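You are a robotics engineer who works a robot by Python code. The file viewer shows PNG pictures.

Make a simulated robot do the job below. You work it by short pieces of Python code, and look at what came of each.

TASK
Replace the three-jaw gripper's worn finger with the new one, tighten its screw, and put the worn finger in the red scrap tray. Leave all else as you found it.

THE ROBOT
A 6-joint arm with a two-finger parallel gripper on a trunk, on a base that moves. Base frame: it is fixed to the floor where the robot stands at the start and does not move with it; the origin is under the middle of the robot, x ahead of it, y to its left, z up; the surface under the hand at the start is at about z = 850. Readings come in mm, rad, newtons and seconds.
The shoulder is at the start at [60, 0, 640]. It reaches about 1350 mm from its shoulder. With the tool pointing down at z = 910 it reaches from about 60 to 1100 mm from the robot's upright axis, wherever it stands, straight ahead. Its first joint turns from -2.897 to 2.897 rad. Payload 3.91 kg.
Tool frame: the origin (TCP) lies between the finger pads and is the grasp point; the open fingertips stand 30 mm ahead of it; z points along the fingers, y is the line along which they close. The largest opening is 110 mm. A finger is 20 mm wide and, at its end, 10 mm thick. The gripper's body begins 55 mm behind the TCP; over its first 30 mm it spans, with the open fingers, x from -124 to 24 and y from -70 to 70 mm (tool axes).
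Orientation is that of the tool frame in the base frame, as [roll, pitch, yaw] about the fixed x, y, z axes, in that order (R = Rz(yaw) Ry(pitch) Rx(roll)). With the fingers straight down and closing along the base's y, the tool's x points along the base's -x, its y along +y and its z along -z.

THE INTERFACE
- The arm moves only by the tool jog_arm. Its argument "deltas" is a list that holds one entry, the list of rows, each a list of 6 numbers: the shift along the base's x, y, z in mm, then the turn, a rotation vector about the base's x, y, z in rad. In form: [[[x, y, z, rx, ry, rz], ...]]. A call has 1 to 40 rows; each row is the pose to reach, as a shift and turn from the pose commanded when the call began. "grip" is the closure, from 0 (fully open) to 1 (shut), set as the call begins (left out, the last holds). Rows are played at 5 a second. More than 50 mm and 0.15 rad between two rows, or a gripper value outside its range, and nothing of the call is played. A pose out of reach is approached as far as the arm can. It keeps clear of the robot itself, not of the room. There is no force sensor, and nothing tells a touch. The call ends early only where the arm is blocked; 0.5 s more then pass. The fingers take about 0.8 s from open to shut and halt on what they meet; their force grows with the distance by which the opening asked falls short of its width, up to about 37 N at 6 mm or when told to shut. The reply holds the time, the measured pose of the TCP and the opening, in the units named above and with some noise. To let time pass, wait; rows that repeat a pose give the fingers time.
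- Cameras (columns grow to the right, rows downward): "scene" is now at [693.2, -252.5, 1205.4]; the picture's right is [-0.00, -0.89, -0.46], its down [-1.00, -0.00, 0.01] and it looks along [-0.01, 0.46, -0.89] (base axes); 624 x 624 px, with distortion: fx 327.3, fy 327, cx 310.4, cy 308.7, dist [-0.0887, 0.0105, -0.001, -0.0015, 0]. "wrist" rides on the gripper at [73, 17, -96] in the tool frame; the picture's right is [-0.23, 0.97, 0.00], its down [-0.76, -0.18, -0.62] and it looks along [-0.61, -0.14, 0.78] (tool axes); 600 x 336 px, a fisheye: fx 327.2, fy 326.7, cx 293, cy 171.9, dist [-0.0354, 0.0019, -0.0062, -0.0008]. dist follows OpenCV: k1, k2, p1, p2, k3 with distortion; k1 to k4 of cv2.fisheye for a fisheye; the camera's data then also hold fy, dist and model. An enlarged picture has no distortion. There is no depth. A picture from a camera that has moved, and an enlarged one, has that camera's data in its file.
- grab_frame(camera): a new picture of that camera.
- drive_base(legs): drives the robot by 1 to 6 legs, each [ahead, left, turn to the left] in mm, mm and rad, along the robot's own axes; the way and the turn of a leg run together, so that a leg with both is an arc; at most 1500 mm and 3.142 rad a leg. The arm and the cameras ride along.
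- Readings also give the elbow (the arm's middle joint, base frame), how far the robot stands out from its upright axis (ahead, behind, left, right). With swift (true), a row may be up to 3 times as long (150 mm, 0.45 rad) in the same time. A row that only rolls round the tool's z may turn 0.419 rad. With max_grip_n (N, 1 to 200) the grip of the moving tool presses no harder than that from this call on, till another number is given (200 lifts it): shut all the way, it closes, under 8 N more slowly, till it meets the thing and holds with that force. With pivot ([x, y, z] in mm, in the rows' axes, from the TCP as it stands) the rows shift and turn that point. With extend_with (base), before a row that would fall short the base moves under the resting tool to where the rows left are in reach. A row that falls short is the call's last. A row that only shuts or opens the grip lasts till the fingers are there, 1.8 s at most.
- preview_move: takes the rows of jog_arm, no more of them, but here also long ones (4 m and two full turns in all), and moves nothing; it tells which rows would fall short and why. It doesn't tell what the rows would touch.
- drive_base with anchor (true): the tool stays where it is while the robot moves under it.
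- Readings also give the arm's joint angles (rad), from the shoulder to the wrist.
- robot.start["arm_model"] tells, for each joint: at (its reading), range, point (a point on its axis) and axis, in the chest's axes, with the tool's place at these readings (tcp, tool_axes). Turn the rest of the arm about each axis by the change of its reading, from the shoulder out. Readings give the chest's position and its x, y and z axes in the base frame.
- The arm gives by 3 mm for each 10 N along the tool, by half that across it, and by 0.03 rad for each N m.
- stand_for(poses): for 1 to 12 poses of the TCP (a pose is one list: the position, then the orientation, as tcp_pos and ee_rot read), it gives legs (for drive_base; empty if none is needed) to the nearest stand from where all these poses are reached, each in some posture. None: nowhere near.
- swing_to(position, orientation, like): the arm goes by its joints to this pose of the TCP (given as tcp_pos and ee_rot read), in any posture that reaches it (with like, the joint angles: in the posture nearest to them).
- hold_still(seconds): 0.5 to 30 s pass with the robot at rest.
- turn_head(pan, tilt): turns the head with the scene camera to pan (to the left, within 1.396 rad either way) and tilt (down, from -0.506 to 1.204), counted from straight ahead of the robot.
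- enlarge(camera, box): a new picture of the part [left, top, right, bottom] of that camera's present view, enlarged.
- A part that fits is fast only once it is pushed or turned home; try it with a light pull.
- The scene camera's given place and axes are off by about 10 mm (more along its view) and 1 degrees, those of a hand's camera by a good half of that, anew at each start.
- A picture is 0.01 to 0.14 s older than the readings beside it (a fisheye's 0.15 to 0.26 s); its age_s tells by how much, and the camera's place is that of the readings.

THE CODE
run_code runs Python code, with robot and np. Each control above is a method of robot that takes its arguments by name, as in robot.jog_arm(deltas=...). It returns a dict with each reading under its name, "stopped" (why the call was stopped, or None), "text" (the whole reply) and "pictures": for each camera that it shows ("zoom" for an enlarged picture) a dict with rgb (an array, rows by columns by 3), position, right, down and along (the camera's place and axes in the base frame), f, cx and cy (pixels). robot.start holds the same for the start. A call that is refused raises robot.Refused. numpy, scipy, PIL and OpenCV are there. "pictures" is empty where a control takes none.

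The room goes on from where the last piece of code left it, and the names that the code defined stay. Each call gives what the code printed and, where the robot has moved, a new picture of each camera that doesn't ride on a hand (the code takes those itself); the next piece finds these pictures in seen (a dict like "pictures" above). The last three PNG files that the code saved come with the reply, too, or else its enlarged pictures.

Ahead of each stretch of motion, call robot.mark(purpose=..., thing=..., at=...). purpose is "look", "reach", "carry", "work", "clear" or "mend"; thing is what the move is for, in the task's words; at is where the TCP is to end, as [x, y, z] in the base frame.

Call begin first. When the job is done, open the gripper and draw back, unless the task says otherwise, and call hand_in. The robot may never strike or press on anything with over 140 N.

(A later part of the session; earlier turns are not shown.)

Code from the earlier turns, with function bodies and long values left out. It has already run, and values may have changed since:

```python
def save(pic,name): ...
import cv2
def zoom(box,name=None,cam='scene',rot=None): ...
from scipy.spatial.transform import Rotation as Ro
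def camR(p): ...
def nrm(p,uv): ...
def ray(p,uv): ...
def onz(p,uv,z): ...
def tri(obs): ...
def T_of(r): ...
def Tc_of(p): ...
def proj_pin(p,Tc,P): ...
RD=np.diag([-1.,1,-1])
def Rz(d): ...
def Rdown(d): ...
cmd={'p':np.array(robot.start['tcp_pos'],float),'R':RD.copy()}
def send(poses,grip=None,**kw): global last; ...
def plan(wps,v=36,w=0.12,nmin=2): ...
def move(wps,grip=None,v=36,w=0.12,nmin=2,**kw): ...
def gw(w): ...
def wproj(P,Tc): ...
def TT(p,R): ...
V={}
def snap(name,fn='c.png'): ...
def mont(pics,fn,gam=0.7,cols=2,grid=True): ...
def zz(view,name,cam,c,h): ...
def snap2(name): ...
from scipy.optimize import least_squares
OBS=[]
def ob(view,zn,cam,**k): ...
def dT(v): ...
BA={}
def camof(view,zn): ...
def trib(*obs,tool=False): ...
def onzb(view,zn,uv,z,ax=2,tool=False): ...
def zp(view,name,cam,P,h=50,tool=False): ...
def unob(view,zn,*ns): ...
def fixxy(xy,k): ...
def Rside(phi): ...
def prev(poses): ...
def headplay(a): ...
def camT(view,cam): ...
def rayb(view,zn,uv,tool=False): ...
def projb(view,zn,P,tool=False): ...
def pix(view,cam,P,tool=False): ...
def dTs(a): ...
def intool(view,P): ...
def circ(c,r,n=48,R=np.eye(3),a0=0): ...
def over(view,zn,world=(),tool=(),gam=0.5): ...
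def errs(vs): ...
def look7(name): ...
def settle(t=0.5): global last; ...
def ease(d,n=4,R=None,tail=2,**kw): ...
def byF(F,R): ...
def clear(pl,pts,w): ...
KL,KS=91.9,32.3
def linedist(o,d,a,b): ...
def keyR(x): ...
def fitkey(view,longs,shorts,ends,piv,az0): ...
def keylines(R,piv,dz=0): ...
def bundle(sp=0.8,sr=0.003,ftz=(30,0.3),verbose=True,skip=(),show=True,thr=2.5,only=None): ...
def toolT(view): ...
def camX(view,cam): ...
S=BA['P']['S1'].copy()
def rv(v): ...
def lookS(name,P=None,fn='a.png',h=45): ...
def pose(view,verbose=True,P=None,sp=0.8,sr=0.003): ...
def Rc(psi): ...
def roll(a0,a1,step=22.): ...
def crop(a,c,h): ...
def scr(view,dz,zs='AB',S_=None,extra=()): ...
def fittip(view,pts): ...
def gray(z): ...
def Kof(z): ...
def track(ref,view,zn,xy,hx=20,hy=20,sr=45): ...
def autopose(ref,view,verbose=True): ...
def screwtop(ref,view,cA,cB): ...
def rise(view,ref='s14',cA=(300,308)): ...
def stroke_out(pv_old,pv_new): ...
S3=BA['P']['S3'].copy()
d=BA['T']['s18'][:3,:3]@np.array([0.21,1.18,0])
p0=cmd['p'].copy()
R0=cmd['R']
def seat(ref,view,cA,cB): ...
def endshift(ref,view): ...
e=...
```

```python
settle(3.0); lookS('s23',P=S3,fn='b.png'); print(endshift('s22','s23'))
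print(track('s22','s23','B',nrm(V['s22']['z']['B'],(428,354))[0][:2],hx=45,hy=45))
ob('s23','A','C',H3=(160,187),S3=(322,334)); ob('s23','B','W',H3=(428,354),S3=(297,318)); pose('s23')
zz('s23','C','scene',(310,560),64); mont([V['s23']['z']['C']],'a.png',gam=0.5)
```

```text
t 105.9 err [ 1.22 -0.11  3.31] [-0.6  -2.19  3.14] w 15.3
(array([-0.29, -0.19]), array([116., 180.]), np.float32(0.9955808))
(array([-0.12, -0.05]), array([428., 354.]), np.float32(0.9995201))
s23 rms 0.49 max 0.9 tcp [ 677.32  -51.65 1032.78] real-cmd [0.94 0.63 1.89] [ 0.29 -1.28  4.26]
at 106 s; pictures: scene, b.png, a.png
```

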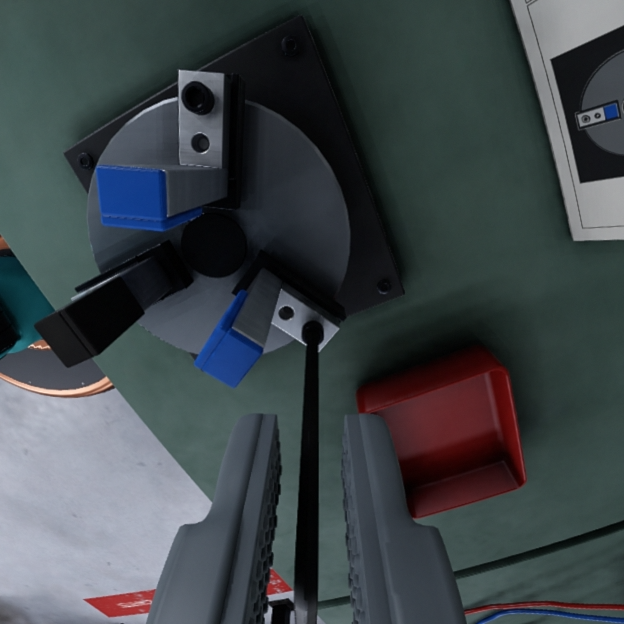

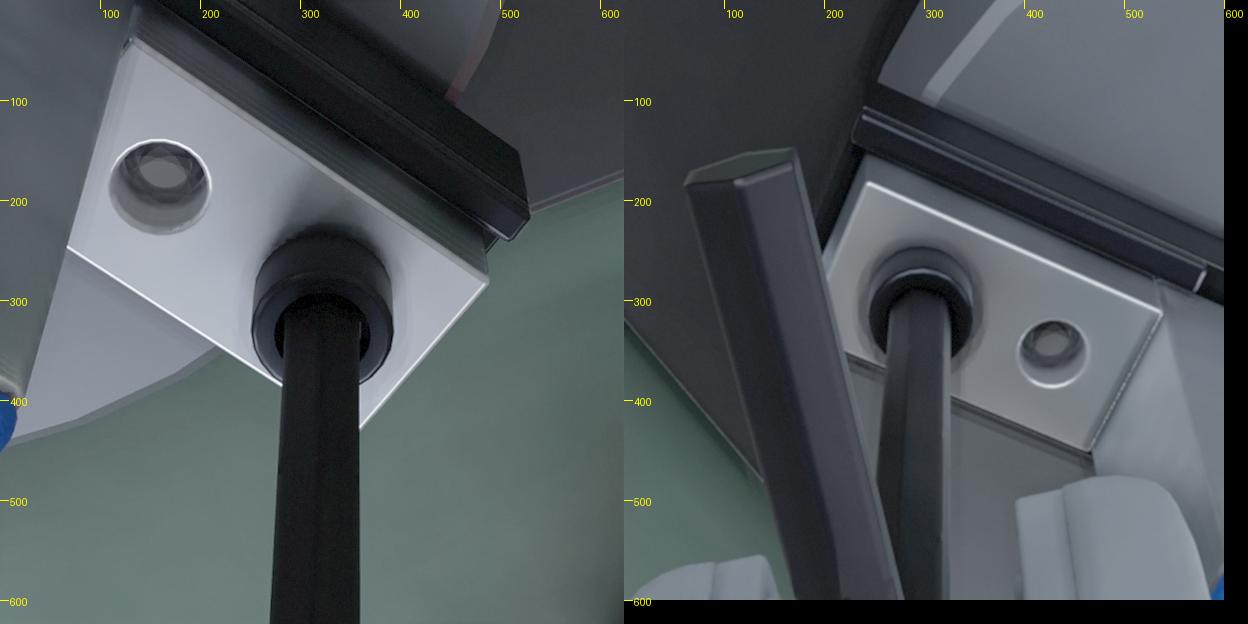

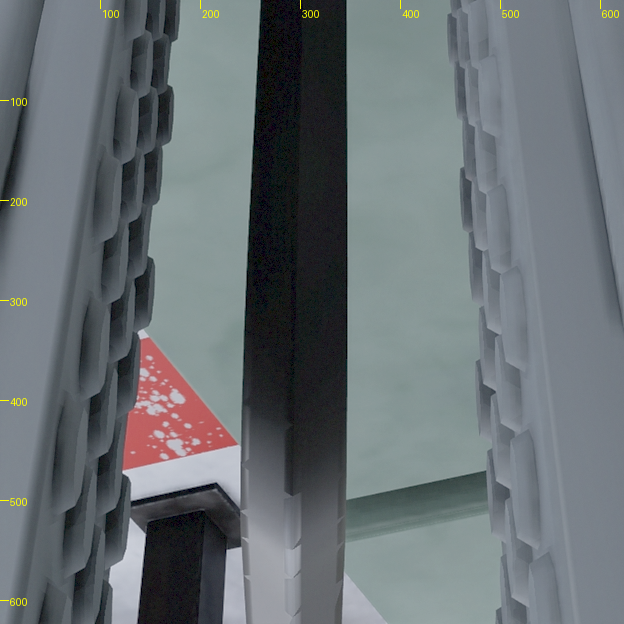

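```python
def fitkey2(view,longs,pts,piv,az0):
    def res(x):
        R=keyR(x); tip=piv-R@[0,0,1.5]+[0,0,x[3]]; K=lambda q:tip+R@np.array(q,float); out=[]
        for zn,uv in longs: out.append(linedist(*rayb(view,zn,uv),K([0,0,0]),K([0,0,80])))
        for zn,uv,q in pts:
            o,d=rayb(view,zn,uv); out+=list(np.cross(K(q)-o,d))
        return np.r_[out,x[3]/2]
    so=least_squares(res,[0,0,az0,0]); print('tilt deg',np.degrees(so.x[:2]),'az',so.x[2],'dz',so.x[3],'res',so.fun); R=keyR(so.x); return R,piv-R@[0,0,1.5]+[0,0,so.x[3]]
KR3,tip3=fitkey2('s23',[('A',(316,600)),('C',(301,200)),('C',(295,450)),('B',(287,450))],[('B',(115,182),[KS,0,KL+2.8]),('B',(62,184),[KS,2.5,KL+1.44]),('B',(171,166),[KS,-2.5,KL+1.44])],np.r_[S3[:2],945.2-1.7],250)
print(tip3,tip3+KR3@[0,0,KL])
ur=np.array([np.cos(np.radians(3.5)),np.sin(np.radians(3.5)),0]); ut=np.array([-ur[1],ur[0],0])
PG=np.r_[S[:2],0]+28.5*ur+[0,0,995]; print(PG)
E=np.array([0,0.4,2.0])
robot.mark(purpose='reach',thing='worn finger',at=PG.round(1).tolist())
p0=cmd['p'].copy()
way=[(p0+[0,0,42],cmd['R']),(np.array([640,-25,1076.]),Rdown(25)),(PG-E+[0,0,55],Rdown(3.5)),(PG-E+[0,0,30],Rdown(3.5))]
pl=plan(way,v=22)
keyp=np.array([tip3+KR3@[0,0,t] for t in np.arange(0,KL,2)]+[tip3+KR3@[t,0,KL] for t in np.arange(0,KS+1,2)])
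def clear(pl,pts,w):
    out=[]
    for p,R in pl:
        q=(pts-p)@R; best=1e9
        for lo,hi in (([-10,w/2,-55],[10,w/2+18,30]),([-10,-w/2-18,-55],[10,-w/2,30]),([-24,-70,-130],[24,70,-55]),([-124,-30,-130],[-24,30,-20]),([45,-15,-125],[100,45,-70])):
            best=min(best,np.linalg.norm(np.maximum(0,np.maximum(np.array(lo)-q,q-np.array(hi))),axis=1).min())
        out.append(round(float(best),1))
    return out
print(clear(pl+[(PG-E,Rdown(3.5))],keyp,28)); print([p.round().tolist() for p,R in pl[:5]])
```

```text
tilt deg [ 5.54 -2.25] az 249.29791617024097 dz 0.004771364134772286 res [-0.03 -0.03 -0.05 -0.16  0.03  0.03  0.01 -0.11  0.05 -0.02  0.09 -0.1  -0.    0.  ]
[677.12 -51.73 942.01] [ 673.51  -60.61 1033.41]
[619.03  -6.92 995.  ]
[13.8, 13.9, 16.9, 15.2, 12.3, 11.8, 12.2, 12.8, 16.4, 22.1, 31.2, 42.3, 41.7, 30.9, 28.2, 24.5]
[[676.0, -52.0, 1038.0], [676.0, -52.0, 1059.0], [676.0, -52.0, 1073.0], [675.0, -51.0, 1074.0], [671.0, -48.0, 1075.0]]
at 106 s; pictures: none, as the robot has not moved
```

```python
r=send(pl,grip=gw(28)); settle()
p,s=snap2('s24'); a=zp('s24','A','W',BA['P']['H1']+[0,0,8],52); b=zp('s24','B','C',[625,-7,975],110); mont([a,b],'a.png',gam=0.55); save(p,'c.png')
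```

```text
t 109.3 rows 15 tcp [ 618.8   -7.5 1026.4] err [-0.23 -0.18  3.4 ] rot mrad [-0.65  0.96 -0.49] w 28.3  
t 109.8 err [-0.23 -0.18  3.4 ] [-0.65  0.96 -0.49] w 28.3
at 110 s; pictures: scene, a.png, c.png
```

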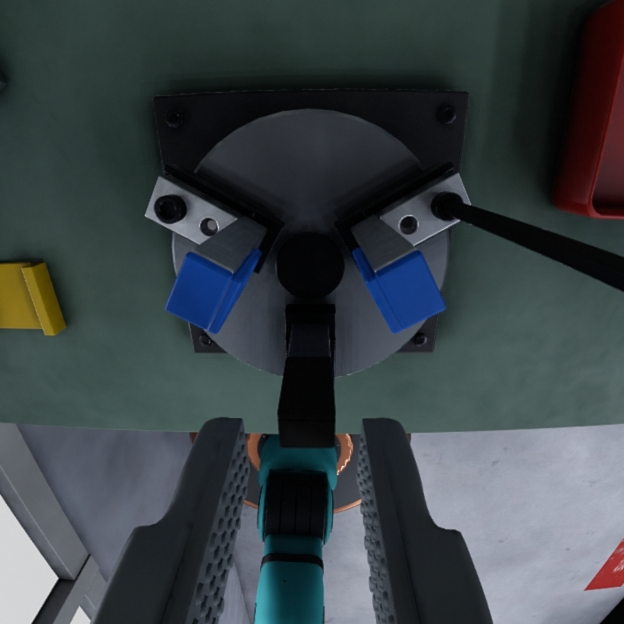

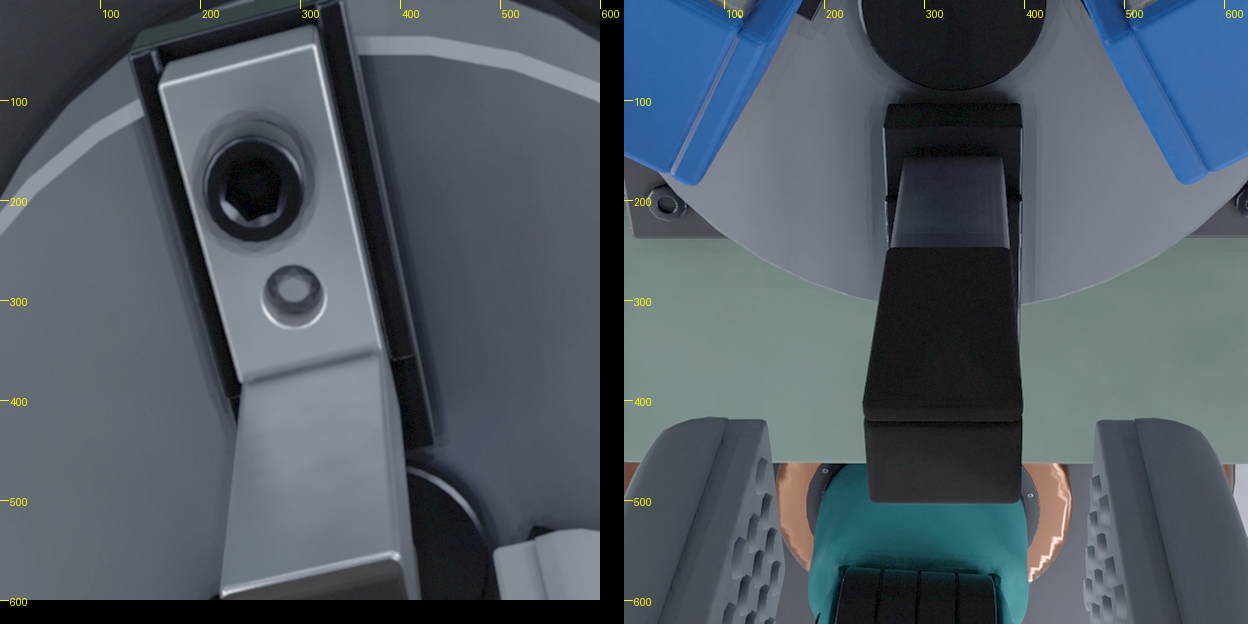

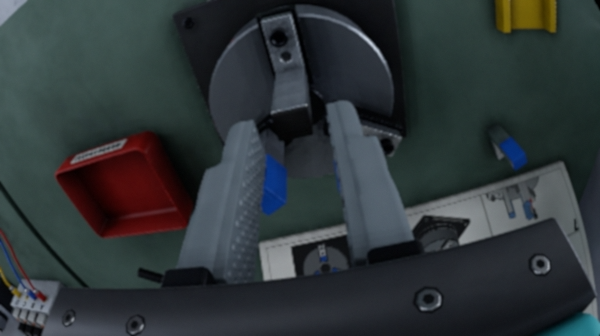

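```python
c=zp('s24','C','C',BA['P']['PC'],50); d=zp('s24','D','C',BA['P']['PD'],50); e=zz('s24','N','wrist',(507,148),45); f=zp('s24','E','W',BA['P']['PA'],40)
mont([c,d,e,f],'a.png',gam=0.5)
```

```text
at 110 s; pictures: a.png
```

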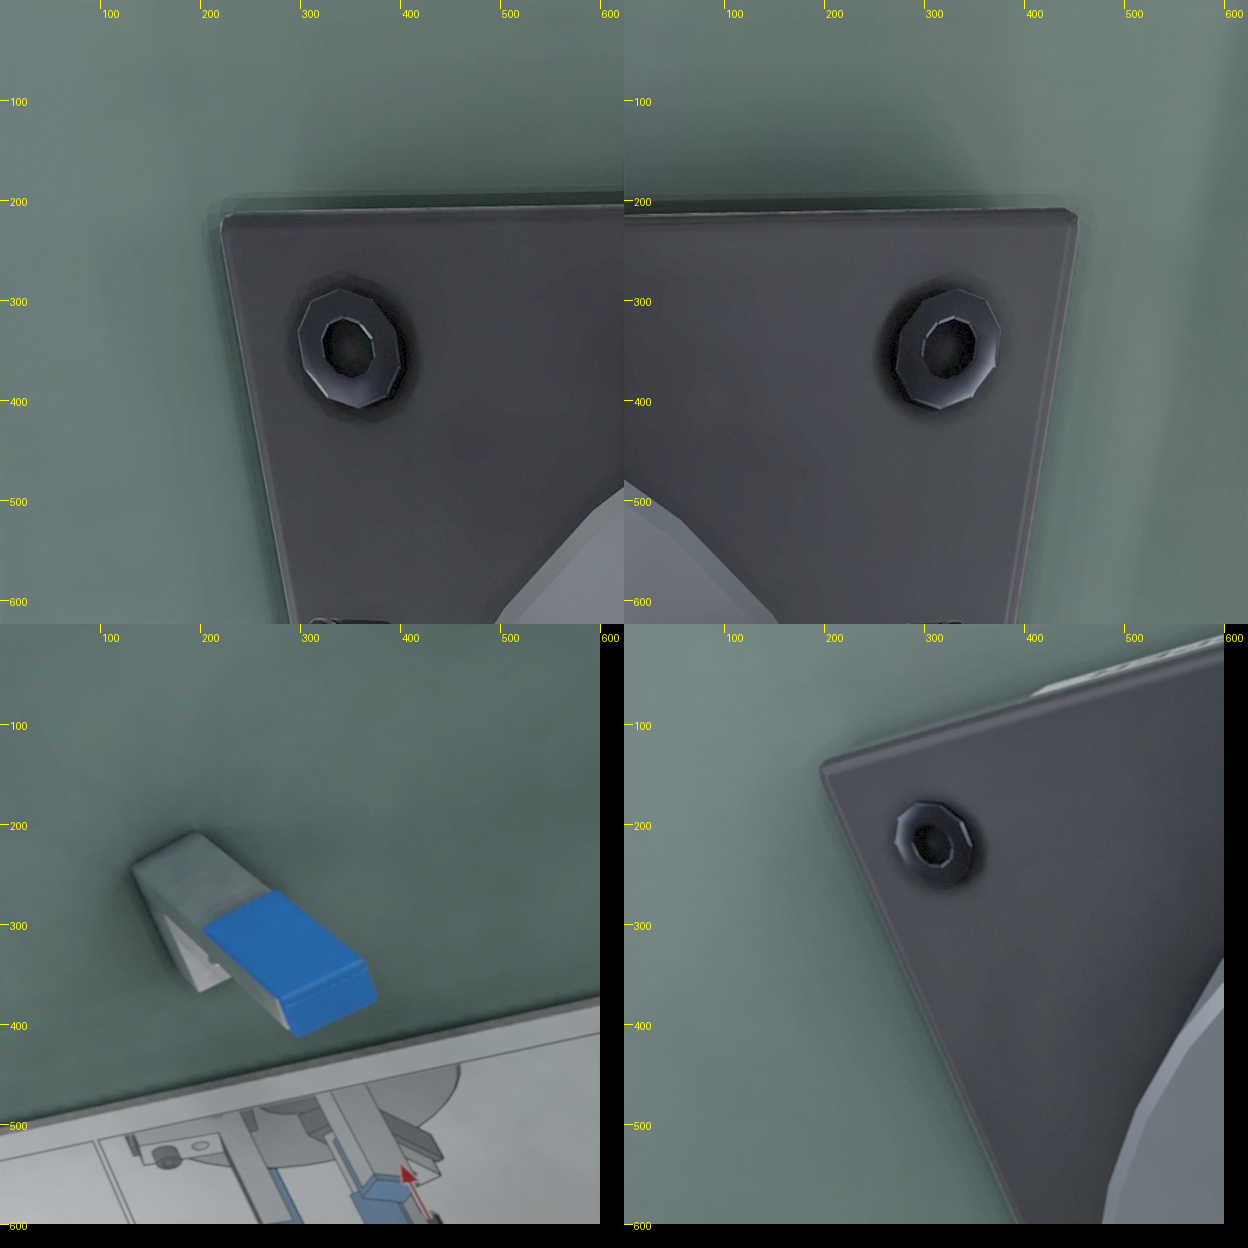

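```python
ob('s24','A','W',F1m=(161,86),F1p=(316,46),H1=(294,296),G1m=(241,381),C1m=(222,591),C1p=(399,553))
ob('s24','C','C',PC=(348,348)); ob('s24','D','C',PD=(325,348)); ob('s24','E','W',PA=(309,220)); ob('s24','N','W',NB1=(131,243),N1=(200,366))
bundle(only=('s24',),thr=2)
errs(['s24'])
P=BA['P']; ur=(P['G1m']+P['G1p']-P['F1m']-P['F1p']); print('jaw az',np.degrees(np.arctan2(ur[1],ur[0])))
print('col in tool',intool('s24',(P['C1m']+P['C1p'])/2),'foot end',intool('s24',(P['F1m']+P['F1p'])/2))
```

```text
rms 0.4693726990921409 finger [ 9.41  0.87 30.11 -0.28] o [-0.85 -2.25 -1.37]
 big s4 C tKL [ 0.53 -2.01]
s24 [-0.65  0.85  0.29] [-0.82 -3.04 -0.82]
A [-106.86   41.35  -45.65] [  7.01 -19.07   7.27]
C [-68.09  -1.67 -34.4 ] [  5.31 -23.02   5.55]
W [ 67.29  15.12 -86.11] [15.59 -0.67  7.22]
{'C1m': [613.3, -15.3, 988.0], 'C1p': [612.3, -0.0, 987.8], 'E1': [604.9, 21.6, 1036.8], 'E1m': [602.8, 22.6, 1035.5], 'F1m': [582.3, -17.2, 940.1], 'F1p': [581.4, -1.8, 940.2], 'F2': [668.0, 55.3, 940.0], 'G1m': [612.4, -15.4, 940.2], 'G1p': [611.5, -0.1, 940.3], 'H1': [604.5, -8.2, 940.1], 'H3': [669.3, -40.7, 939.9], 'HA': [620.3, 188.6, 863.9], 'HB': [569.2, 185.6, 863.8], 'HC': [616.7, 251.1, 864.2], 'HD': [565.6, 247.9, 864.2], 'K5': [577.6, 224.4, 869.5], 'KT': [574.7, 271.5, 869.2], 'N1': [767.7, 200.8, 859.8], 'N2': [759.8, 214.2, 860.0], 'NB1': [731.6, 180.1, 850.7], 'NH': [756.2, 203.3, 860.1], 'PA': [582.9, -82.4, 866.0], 'PB': [574.3, 62.9, 866.5], 'PC': [709.5, 70.9, 866.4], 'PD': [718.2, -74.3, 866.0], 'Q0': [593.5, -9.0, 945.5], 'Q120': [589.3, -6.1, 946.0], 'Q60': [592.0, -6.3, 946.3], 'S1': [590.6, -9.0, 945.8], 'S2': [671.7, 44.3, 945.2], 'S3': [677.0, -52.3, 945.5], 'tKL': [46.0, 1.5, 19.8], 'tKR': [46.1, -1.3, 19.7], 'tSm': [-47.2, 32.5, 19.7], 'tSp': [-44.5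, 32.3, 19.4]}
s24 real [ 0.4  0.7  3.1  0.4 -2.   0.3] read [-0.2 -0.2  3.4 -0.7  1.  -0.5] wcam [ 0.6  2.6  1.9  2.2  1.7 -0.5]
jaw az 3.327354275163032
col in tool [ 6.72 -0.67 38.17] foot end [37.85 -0.6  85.87]
at 110 s; pictures: none, as the robot has not moved
```

```python
S=P['S1'].copy(); S3=P['S3'].copy()
d=BA['T']['s24'][:3,:3]@np.array([0.4,-0.65,0])+[0,0,-30.5]
r=move([(cmd['p']+d,cmd['R'])],v=14)
r=send([(cmd['p'],cmd['R'])],grip=1.0); settle()
GRIPW=dict(p=cmd['p'].copy(),R=cmd['R'].copy())
def lookF(name,fn='a.png'):
    snap2(name); a=zp(name,'A','W',[18,0,55],55,tool=True); b=zp(name,'B','C',[-6,0,58],60,tool=True); mont([a,b],fn,gam=0.5)
lookF('s25','b.png'); zp('s25','C','C',P['PC'],50); zp('s25','D','C',P['PD'],50); zp('s25','E','W',P['PA'],40)
robot.mark(purpose='carry',thing='worn finger off its jaw',at=(cmd['p']+[0,0,18]).round(1).tolist())
r=ease([0,0,18],n=6,tail=0); settle(); lookF('s26')
```

```text
t 111.4 rows 5 tcp [618.  -6. 995.] err [-0.67  2.    2.5 ] rot mrad [-0.65  0.96 -0.49] w 28.3  
t 111.9 rows 1 tcp [619.7  -5.8 995.8] err [1.03 2.2  3.3 ] rot mrad [-0.65  0.96 -0.49] w 15.8  
t 112.4 err [0.93 2.2  3.3 ] [-0.65  0.96 -0.49] w 15.8
t 114.0 rows 6 tcp [ 618.5   -7.6 1013.6] err [-0.17  0.4   3.1 ] rot mrad [-0.65  0.96 -0.49] w 15.8  
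t 114.5 err [-0.07  0.5   3.2 ] [-0.65  0.96 -0.49] w 15.8
at 114 s; pictures: scene, b.png, a.png
```

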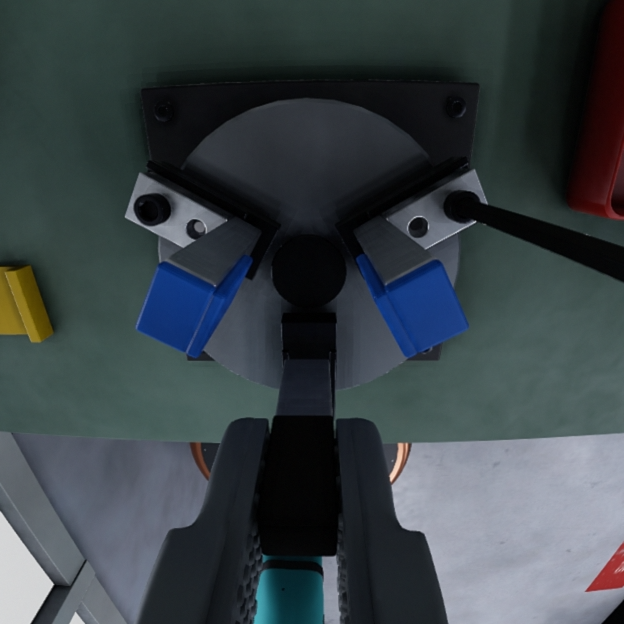

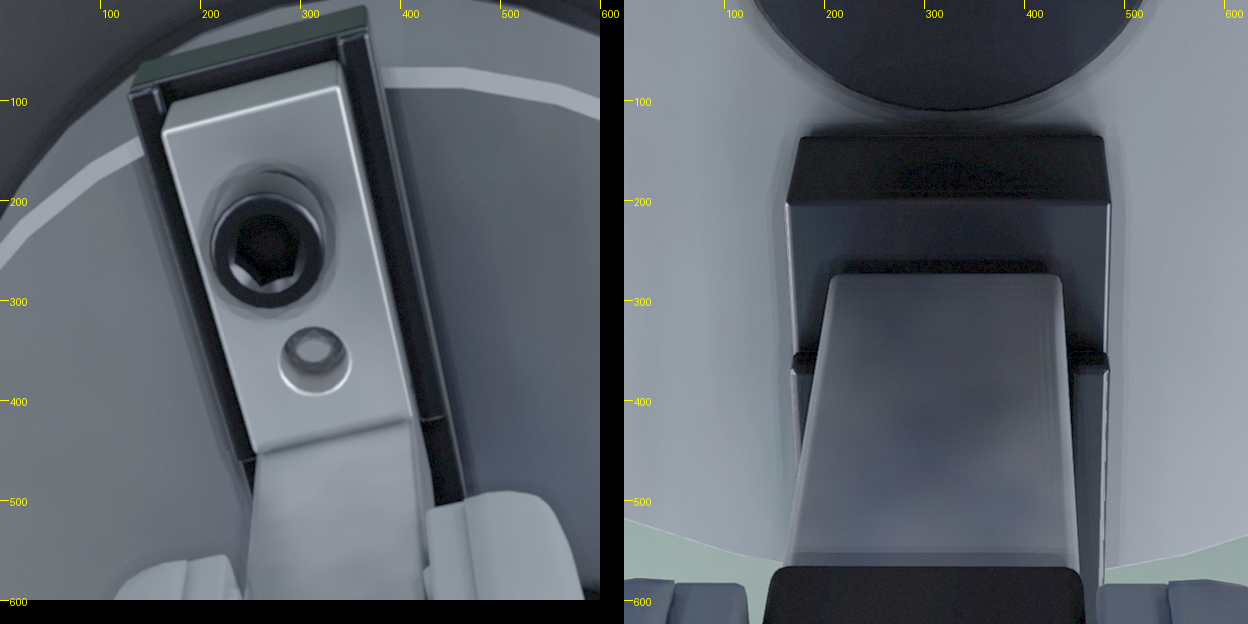

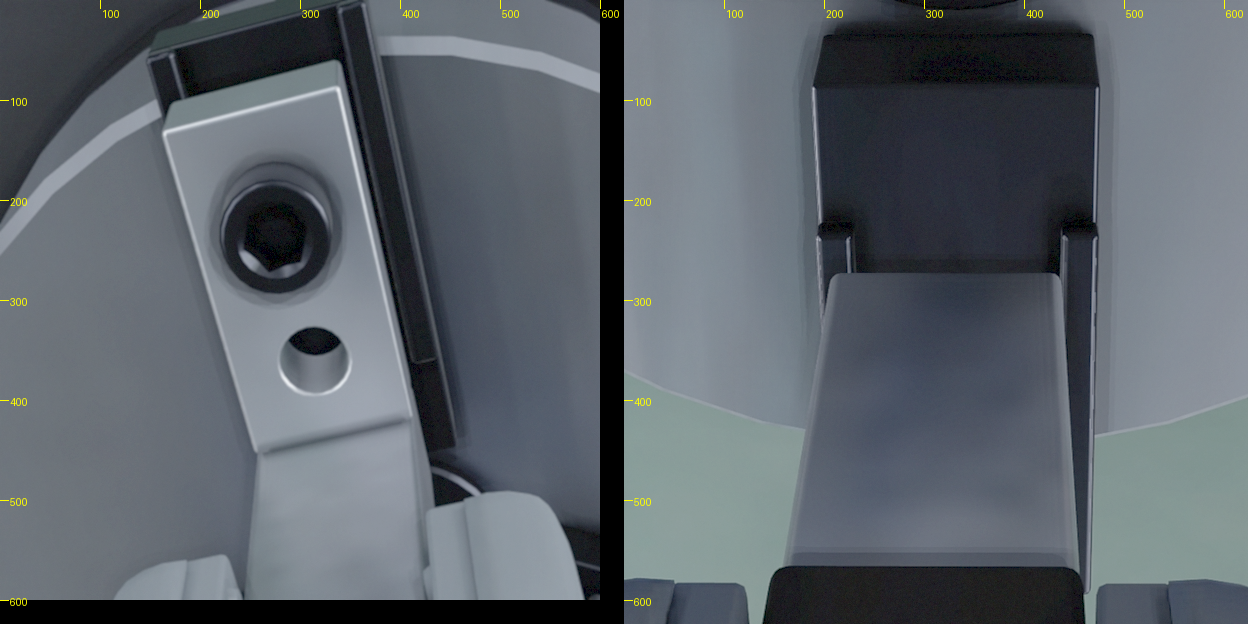

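```python
for v in V:
    if 'sfull' in V[v]: V[v].setdefault('z',{})['full']=V[v]['sfull']
sh=[trib(('s0','full',a),('s1','full',b),('s5','full',c)) for a,b,c in[((141,100),(133,100),(95,249)),((71,21),(22,18),(77,170)),((192,158),(254,146),(115,331))]]
print(sh); print(onzb('s1','full',(396,123),850),onzb('s1','full',(161,361),850))
R0=cmd['R'].copy(); WSET=np.array([655,135,913.2])
robot.mark(purpose='carry',thing='worn finger, to stand it on the bench',at=[655,135,915.5])
way=[(cmd['p']+[-2,8,14],R0),(np.array([618,65,1026.]),R0),(np.array([648,127,990.]),R0),(WSET+[0,0,35],R0),(WSET+[0,0,12],R0)]
pl=plan(way,v=24)+[(WSET+[0,0,z],R0) for z in(8,4.5,2,0.5,0)]
r=send(pl); settle(); lookF('s27'); save(V['s27']['full'],'c.png')
```

```text
[(array([ 918.06,   57.96, 1007.12]), [1.2, 2.43, 1.81]), (array([ 958.32,   62.19, 1080.05]), [1.55, 2.17, 0.83]), (array([872.5 ,  39.07, 936.47]), [11.02, 23.11, 15.24])]
[855.4 -91.3 850. ] [795.15 325.58 850.  ]
t 118.2 rows 17 tcp [653.7 136.3 916.5] err [-1.3  1.3  3.3] rot mrad [-0.65  0.96 -0.49] w 15.8  
t 118.7 err [-1.4  1.2  3.3] [-0.65  0.96 -0.49] w 15.8
at 119 s; pictures: scene, a.png, c.png
```

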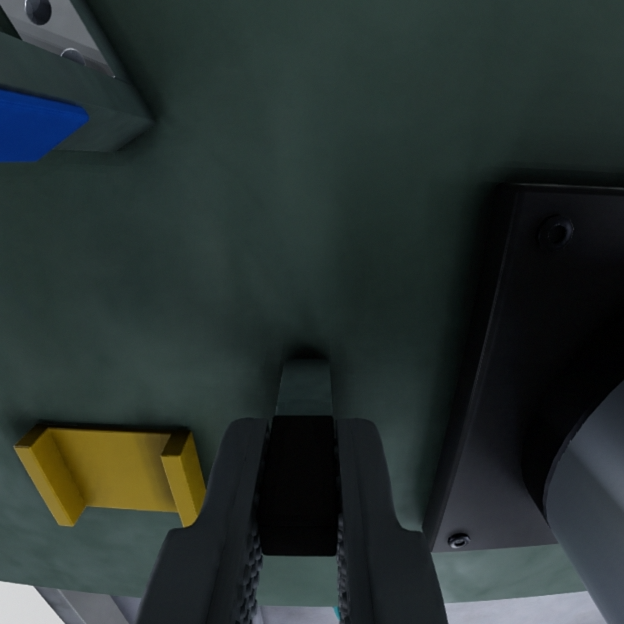

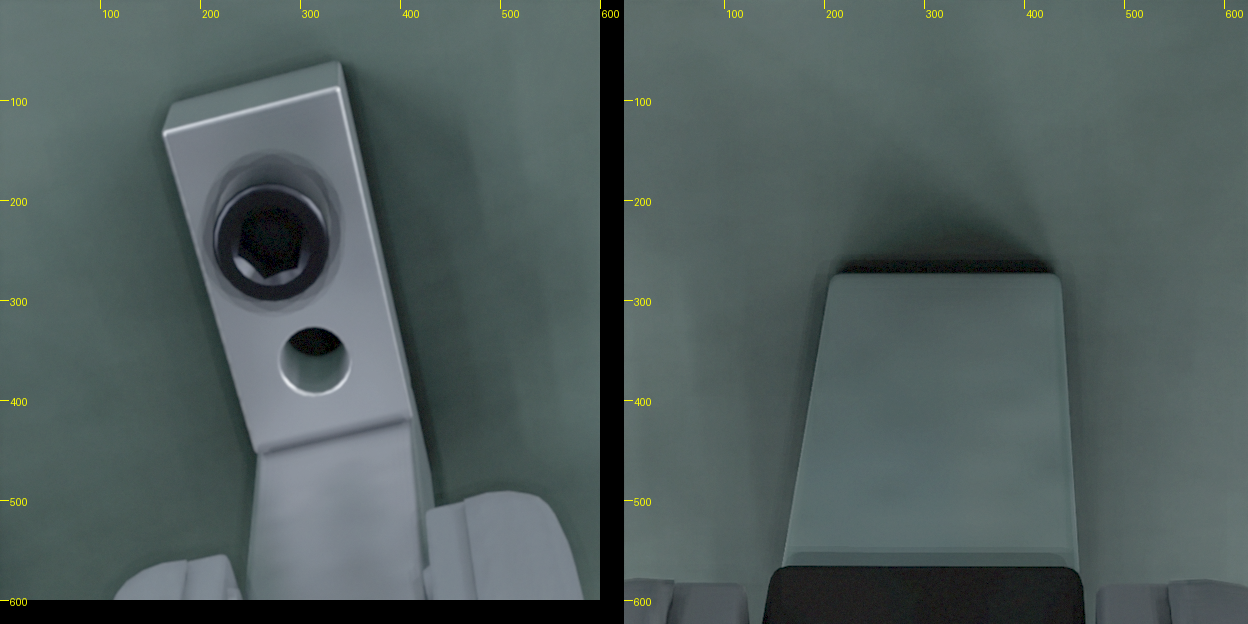

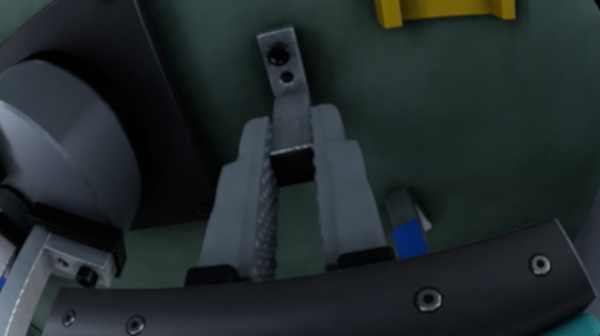

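```python
robot.mark(purpose='clear',thing='worn finger on the bench',at=[655,135,950])
r=send([(cmd['p'],cmd['R'])],grip=gw(28))
nd=P['N2']-P['N1']; az=np.degrees(np.arctan2(nd[1],nd[0]))-90; fd=np.array([np.cos(np.radians(az)),np.sin(np.radians(az)),0]); 
PN=(P['N1']+P['N2'])/2-36.8*fd; PN[2]=915.5; print(az,PN)
E=np.array([0,0.4,2.2]); psn=az-180
robot.mark(purpose='reach',thing='new finger',at=PN.round(1).tolist())
way=[(cmd['p']+[0,0,36],Rdown(3.5)),(np.array([690,163,985.]),Rdown(-65)),(PN-E+[0,0,50],Rdown(psn+12)),(PN-E+[0,0,31],Rdown(psn))]
pl=plan(way,v=20); print(len(pl),prev(pl))
r=send(pl); settle()
p,s=snap2('s28'); a=zp('s28','A','W',P['NH']+[0,0,8]-12*fd,52); b=zp('s28','B','C',PN+[0,0,-35],90); mont([a,b],'a.png',gam=0.55); save(p,'c.png')
```

```text
t 119.2 rows 1 tcp [654.5 134.9 915.2] err [-0.5 -0.1  2. ] rot mrad [-2.77  2.84 -0.49] w 28.4  
30.331181863782277 [732.  188.9 915.5]
27 every row is in reach
t 125.9 rows 27 tcp [730.4 187.2 946. ] err [-1.6 -1.3  1.7] rot mrad [0.87 1.67 1.62] w 28.4  
t 126.4 err [-1.6 -1.3  1.6] [0.87 1.67 1.62] w 28.4
at 126 s; pictures: scene, a.png, c.png
```

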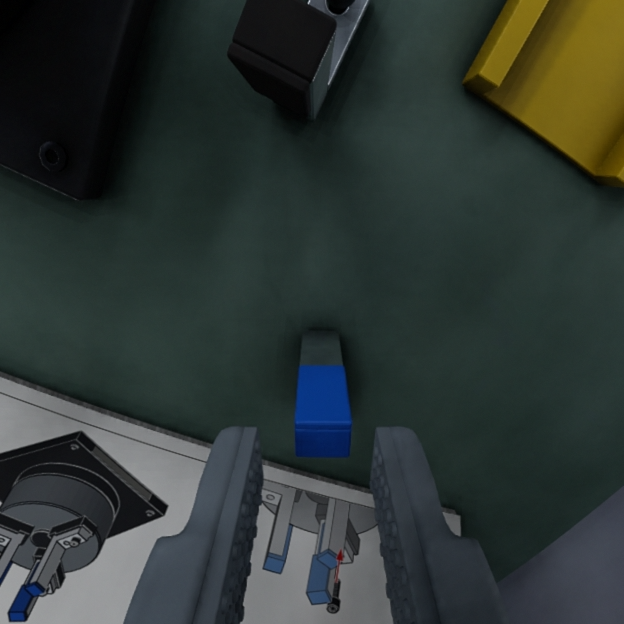

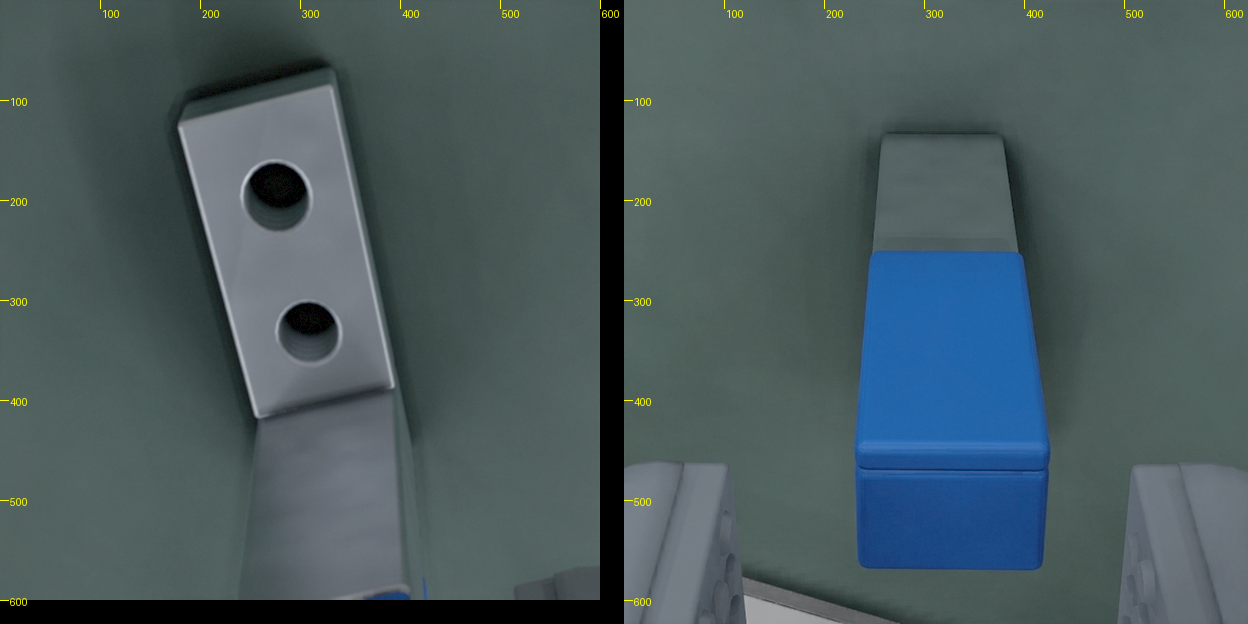

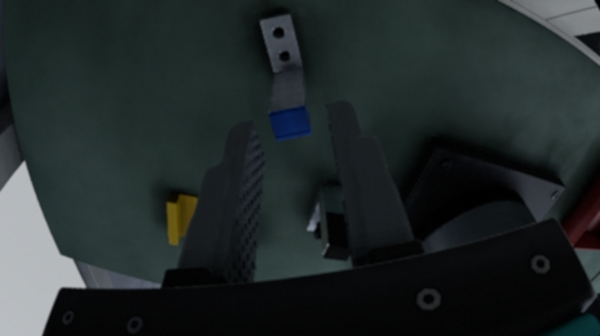

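```python
FM=dict(Fm=[22.7,-7.7,0],Fp=[22.7,7.7,0],Gm=[-7.4,-7.7,0],Gp=[-7.4,7.7,0],H=[0,0,0],SH=[14,0,0],Bp=[-19.5,7.9,10],Bm=[-19.5,-7.9,10])
def fitfinger(view,obs,z0):
    def res(x):
        T=dT(x); return np.r_[np.concatenate([(projb(view,zn,(T@np.r_[FM[n],1])[:3],True)[0]-uv)/1.5 for zn,n,uv in obs]),x[3:5]/.004]
    so=least_squares(res,[14,0,z0,0,0,0],x_scale=[1,1,1,.01,.01,.01]); print(view,so.x[:3],np.degrees(so.x[3:]),'res',so.fun.round(1)); return dT(so.x)
Gw=fitfinger('s25',[('A','Fm',(164,132)),('A','Fp',(339,87)),('A','Gm',(256,451)),('A','Gp',(411,415)),('A','H',(315,361)),('B','Bp',(206,275)),('B','Bm',(437,275))],56)
Gn=fitfinger('s28',[('A','Fm',(179,125)),('A','Fp',(332,85)),('A','Gm',(257,417)),('A','Gp',(393,387)),('A','H',(309,333)),('A','SH',(277,195)),('B','Bp',(259,133)),('B','Bm',(378,133))],86)
```

```text
s25 [14.62  0.04 54.3 ] [0.11 0.09 0.38] res [-0.3 -1.  -0.  -0.5 -0.5  0.1 -0.3  1.2 -0.6  0.4 -0.7 -0.6 -0.4  0.1  0.5  0.4]
s28 [16.11 -1.23 84.55] [ 0.02 -0.02  0.88] res [ 0.4 -1.1 -0.4  0.3 -0.2 -0.6  0.2 -0.9 -0.1  0.7 -0.2  1.4 -0.9 -0.4  0.5  0.4  0.1 -0.1]
at 126 s; pictures: none, as the robot has not moved
```

```python
Ct=TT(cmd['p'],cmd['R'])@Gn@np.linalg.inv(TT([14.6,0,54.3],Rz(0.2)))
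yaw=np.degrees(Ro.from_matrix(Ct[:3,:3]@RD.T).as_rotvec()[2]); print(Ct[:3,3],yaw)
r=move([(Ct[:3,3],Rdown(yaw))],v=14)
r=send([(cmd['p'],cmd['R'])],grip=1.0)
robot.mark(purpose='carry',thing='new finger to the jaw',at=[619,-7,995])
R0=cmd['R'].copy(); p0=cmd['p'].copy()
hover=GRIPW['p']+[0,0,13]
way=[(p0+[0,0,45],R0),(np.array([700,165,1005.]),Rdown(-105)),(np.array([640,90,1040.]),Rdown(-25)),(np.array([616,20,1036.]),Rdown(3.5)),(hover+[0,0,12],Rdown(3.5)),(hover,Rdown(3.5))]
pl=plan(way,v=22); print(len(pl),prev(pl)); print(clear(pl,keyp,16))
cols=np.array([np.r_[np.array([646.5,-5.6])+r_*np.array([np.cos(a),np.sin(a)])+t*np.array([-np.sin(a),np.cos(a)]),z] for a in np.radians([63.4,-56.6]) for r_ in(19,26,34) for t in(-8,0,8) for z in(950,970,990)]+[[655+x,135+y,z] for x in(-6,9) for y in(-8,8) for z in(880,910)])
print(clear(pl,cols,16))
def heldclear(pl,pts):
    out=[]
    for p,R in pl:
        q=(pts-p)@R; out.append(round(float(min(np.linalg.norm(np.maximum(0,np.maximum(np.array(lo)-q,q-np.array(hi))),axis=1).min() for lo,hi in(([-8,-8,4],[7,8,65]),([-5,-8,54],[38,8,65])))),1))
    return out
print(heldclear(pl,cols))
```

```text
[732.62 190.47 914.05] -150.34438800453185
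t 127.9 rows 5 tcp [732.6 190.8 915.6] err [-0.02  0.33  1.55] rot mrad [-0.71  6.5  -1.6 ] w 28.4  
t 128.4 rows 1 tcp [732.8 190.8 916. ] err [0.18 0.33 1.95] rot mrad [-1.58  6.   -1.59] w 15.3  
29 every row is in reach
[159.2, 160.1, 161.7, 150.8, 139.0, 127.6, 117.3, 108.6, 102.3, 99.0, 96.1, 91.1, 84.1, 78.5, 75.9, 76.1, 78.7, 82.8, 87.8, 92.8, 95.6, 95.6, 89.9, 80.1, 68.6, 56.4, 31.9, 25.6, 25.0]
[30.4, 49.1, 68.0, 64.7, 53.5, 45.5, 41.8, 41.0, 40.2, 40.3, 41.6, 44.7, 48.6, 53.2, 58.4, 63.3, 67.5, 70.1, 62.5, 55.0, 47.5, 40.1, 33.1, 29.3, 27.2, 26.8, 21.2, 20.5, 20.5]
[75.1, 75.1, 75.1, 74.0, 69.3, 62.9, 56.3, 50.1, 45.3, 42.7, 42.1, 43.1, 45.4, 48.1, 51.3, 54.7, 57.8, 60.4, 62.5, 64.7, 57.6, 49.0, 38.5, 29.9, 25.7, 23.6, 24.6, 25.4, 25.4]
at 128 s; pictures: scene
```

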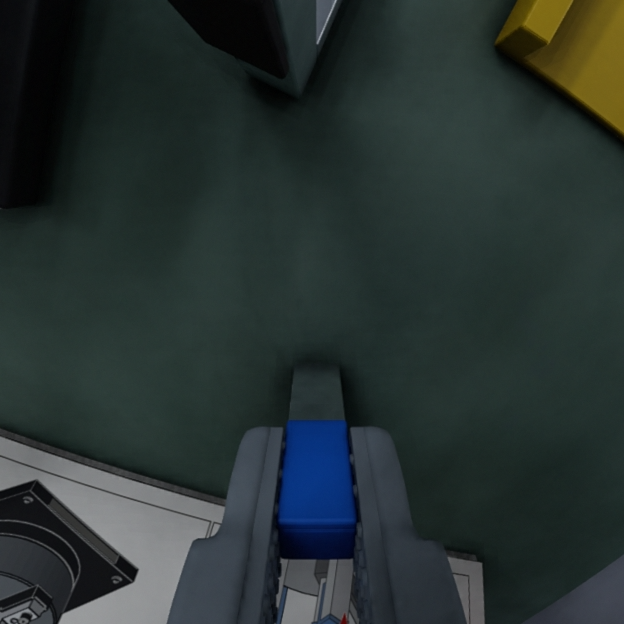

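```python
r=send(pl); settle(); lookF('s29')
for n,c,k,h_ in(('C','C','PC',50),('D','C','PD',50),('E','W','PA',40)): zp('s29',n,c,P[k],h_)
mont([V['s29']['z'][k] for k in 'CDE']+[V['s25']['z']['E']],'b.png',gam=0.5)
```

```text
t 134.7 rows 29 tcp [ 618.7   -8.1 1007.6] err [ 0.03 -0.1   2.1 ] rot mrad [-5.47 -2.33 -4.5 ] w 15.3  
t 135.2 err [ 0.03 -0.3   1.9 ] [-5.47 -2.33 -4.5 ] w 15.3
at 135 s; pictures: scene, a.png, b.png
```

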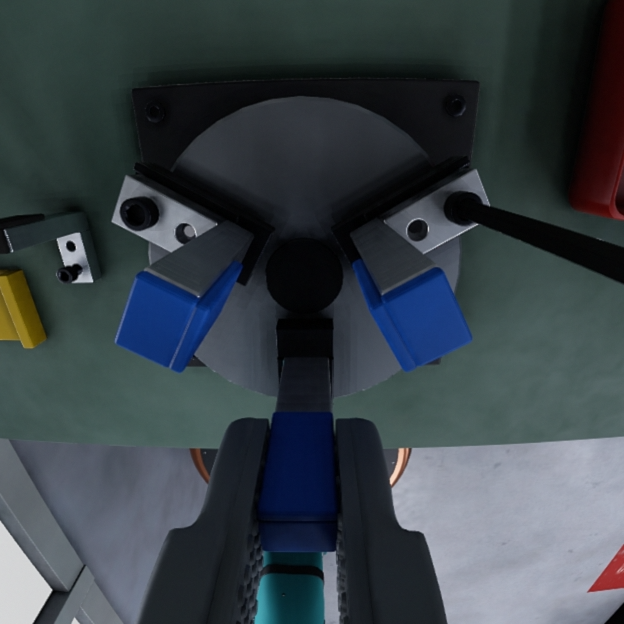

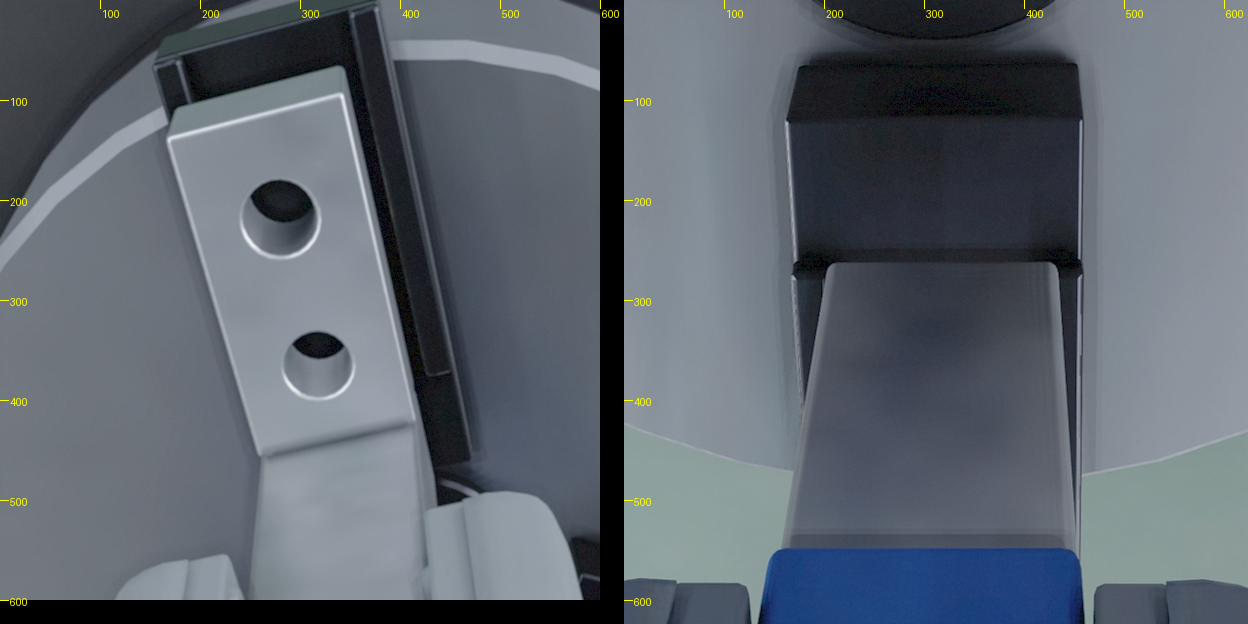

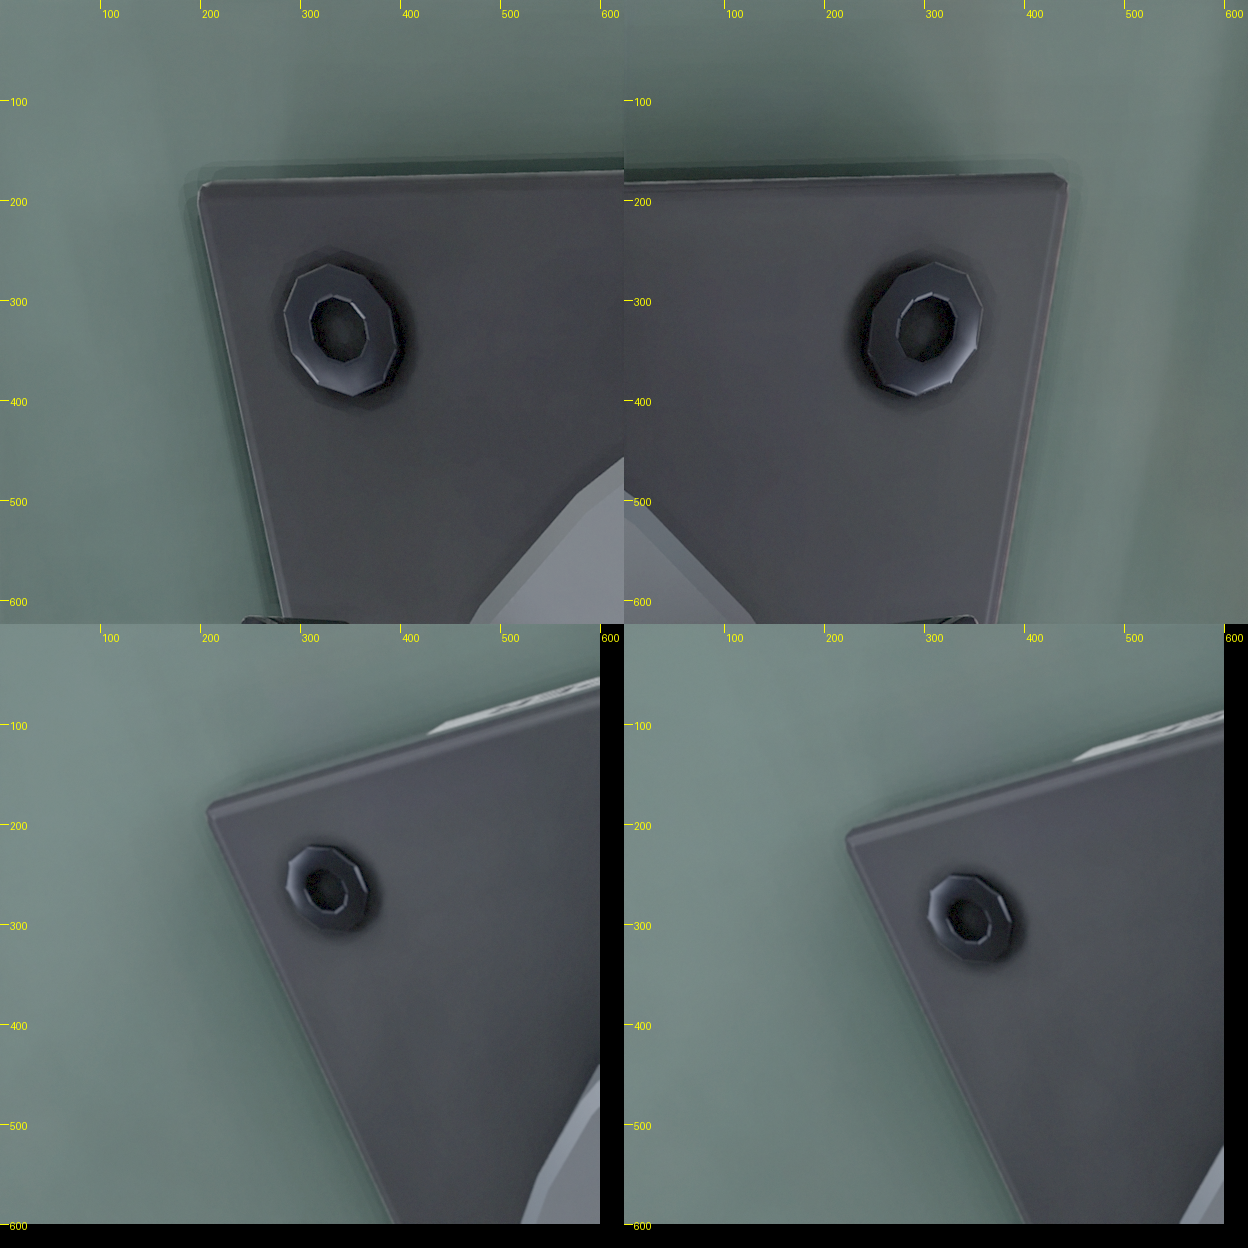

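```python
ob('s25','B','C',J1p=(163,203),J1m=(487,203)); ob('s29','B','C',J1p=(162,121),J1m=(459,120)); ob('s26','B','C',J1p=(189,87),J1m=(475,87)); ob('s24','B','C',J1p=(260,128),J1m=(398,127))
ob('s25','A','W',J2m=(129,94),J2p=(369,34),R3p=(443,418),F1m=(164,132),F1p=(339,87),H1=(315,361),G1m=(256,451)); ob('s29','A','W',J2m=(154,63),J2p=(381,8),R3p=(450,372)); ob('s26','A','W',J2m=(148,56),R3p=(436,359)); ob('s24','A','W',J2m=(131,52),R3p=(413,356))
ob('s12','A','C',J2m=(362,33),J2p=(505,281)); ob('s13','A','C',J2m=(425,67),J2p=(466,338)); ob('s14','A','C',J2m=(103,146),J2p=(377,27))
unob('s12','A','J2p'); unob('s13','A','J2p')
ob('s29','C','C',PC=(339,329)); ob('s29','D','C',PD=(303,328)); ob('s29','E','W',PA=(326,266)); ob('s25','E','W',PA=(345,295))
for zn,n in(('C','PC'),('D','PD')):
    o=[o for o in OBS if o[0]=='s29' and o[5]==zn][0]
    u0=projb('s25',zn,P[n])[0]; z1=V['s25']['z'][zn]; g=gray(z1); t=cv2.getRectSubPix(cv2.resize(gray(V['s29']['z'][zn]),None,fx=1.06,fy=1.06),(121,121),tuple(map(float,((Kof(V['s29']['z'][zn])@np.r_[o[3],1])[:2]+.5)*1.06-.5)))
    m=cv2.matchTemplate(g,t,cv2.TM_CCOEFF_NORMED); j,i=np.unravel_index(m.argmax(),m.shape); print(n,u0,(i+60,j+60),m.max()); ob('s25',zn,'C',**{n:(i+60,j+60)})
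bundle(only=('s25','s29'),thr=2,show=('J1p','J1m','J2m','J2p','R3p','H1','S1')); P=BA['P']
errs(['s25','s26','s29'])
Gw=fitfinger('s25',[('A','Fm',(164,132)),('A','Fp',(339,87)),('A','Gm',(256,451)),('A','Gp',(411,415)),('A','H',(315,361)),('B','Bp',(206,275)),('B','Bm',(437,275))],56)
Gn=fitfinger('s29',[('A','Fm',(169,139)),('A','Fp',(343,94)),('A','Gm',(259,455)),('A','Gp',(414,420)),('A','H',(318,366)),('A','SH',(280,219)),('B','Bp',(203,264)),('B','Bm',(433,264))],56)
SEAT=BA['T']['s25']@Gw; NOW=BA['T']['s29']@Gn
print('seat',SEAT[:3,3],'now',NOW[:3,3],'d',SEAT[:3,3]-NOW[:3,3],'rot deg',np.degrees(Ro.from_matrix(SEAT[:3,:3]@NOW[:3,:3].T).as_rotvec()))
```

```text
PC [325.91 328.19] (np.int64(317), np.int64(318)) 0.97169495
PD [297.91 330.96] (np.int64(284), np.int64(322)) 0.9911849
rms 0.46913679301526223 finger [ 9.41  0.87 30.11 -0.23] o [-0.84 -2.25 -1.37]
 big s4 C tKL [ 0.52 -2.02]
s25 [ 1.04 -1.25 -0.34] [-0.6  -2.05 -1.17]
s29 [ 0.43  0.08 -0.52] [-3.01 -1.46 -0.24]
A [-106.93   41.41  -45.71] [  6.97 -19.02   6.94]
C [-68.11  -1.67 -34.43] [  5.6  -22.99   5.19]
W [ 67.43  15.12 -86.11] [15.1  -0.45  7.13]
{'H1': [604.6, -8.1, 940.1], 'J1m': [628.5, -18.0, 929.5], 'J1p': [627.4, 4.1, 929.8], 'J2m': [580.5, -20.8, 930.6], 'J2p': [580.0, 1.5, 928.7], 'R3p': [616.1, 3.2, 931.5], 'S1': [590.7, -8.9, 945.7]}
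s25 real [-0.   0.9  3.6  0.1 -1.   0.7] read [ 0.9  2.2  3.3 -0.7  1.  -0.5] wcam [0.8 3.  4.1 2.5 3.8 0.5]
s26 real [-0.3  1.   2.7  0.   1.2 -0.6] read [-0.1  0.5  3.2 -0.7  1.  -0.5] wcam [0.3 1.9 2.5 2.4 1.4 1.5]
s29 real [-0.4 -0.2  2.4 -2.4 -3.6 -4.3] read [ 0.  -0.3  1.9 -5.5 -2.3 -4.5] wcam [ 0.5  2.1  2.3 -0.1 -0.8 -4.9]
s25 [14.64  0.04 54.4 ] [0.11 0.08 0.36] res [-0.2 -0.9 -0.  -0.4 -0.5  0.  -0.3  1.1 -0.6  0.4 -0.6 -0.6 -0.5  0.1  0.5  0.3]
s29 [13.95  0.21 54.72] [0.05 0.1  0.31] res [-0.5 -0.9 -0.2 -0.3  0.1  0.5 -0.2  1.  -0.1  0.5  0.3 -0.8 -0.6 -0.5  0.1  0.   0.2  0.4]
seat [604.07  -7.98 941.72] now [604.51  -8.95 953.15] d [ -0.44   0.98 -11.43] rot deg [0.08 0.12 0.23]
at 135 s; pictures: none, as the robot has not moved
```

```python
for v,a,b in(('s24',(279,157),(379,157)),('s25',(206,275),(437,275))):
    A_,B_=onzb(v,'B',a,930.1),onzb(v,'B',b,930.1); print(v,A_,B_,np.linalg.norm(A_-B_),np.linalg.norm(((A_+B_)/2-P['H1'])[:2]))
print(trib(('s24','B',(279,157)),('s25','B',(206,275))))
print('Zw heel',onzb('s0','Zw',(404,264),930.1),onzb('s1c','A',(311,122),930.1))
print('new heel',np.dot(P['NH']-P['NB1'],fd),P['NH'][2]-P['NB1'][2])
for n,uv in(('F1m',(164,132)),('F1p',(339,87)),('H1',(315,361)),('G1m',(256,451))): print(n,onzb('s25','A',uv,940.1)-P[n])
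```

```text
s24 [622.5    0.88 930.1 ] [623.41 -15.21 930.1 ] 16.118297282060354 18.345559447362966
s25 [622.01   1.04 930.1 ] [622.96 -14.98 930.1 ] 16.051578031590918 17.888643220595043
(array([624.24,   0.72, 933.58]), [0.04, 0.04])
Zw heel [623.24 -14.37 930.1 ] [623.29 -14.79 930.1 ]
new heel 32.940836844548016 9.3735627425948
F1m [-0.06  0.05  0.06]
F1p [-0.07  0.15  0.  ]
H1 [0.02 0.12 0.04]
G1m [ 0.1   0.01 -0.01]
at 135 s; pictures: none, as the robot has not moved
```

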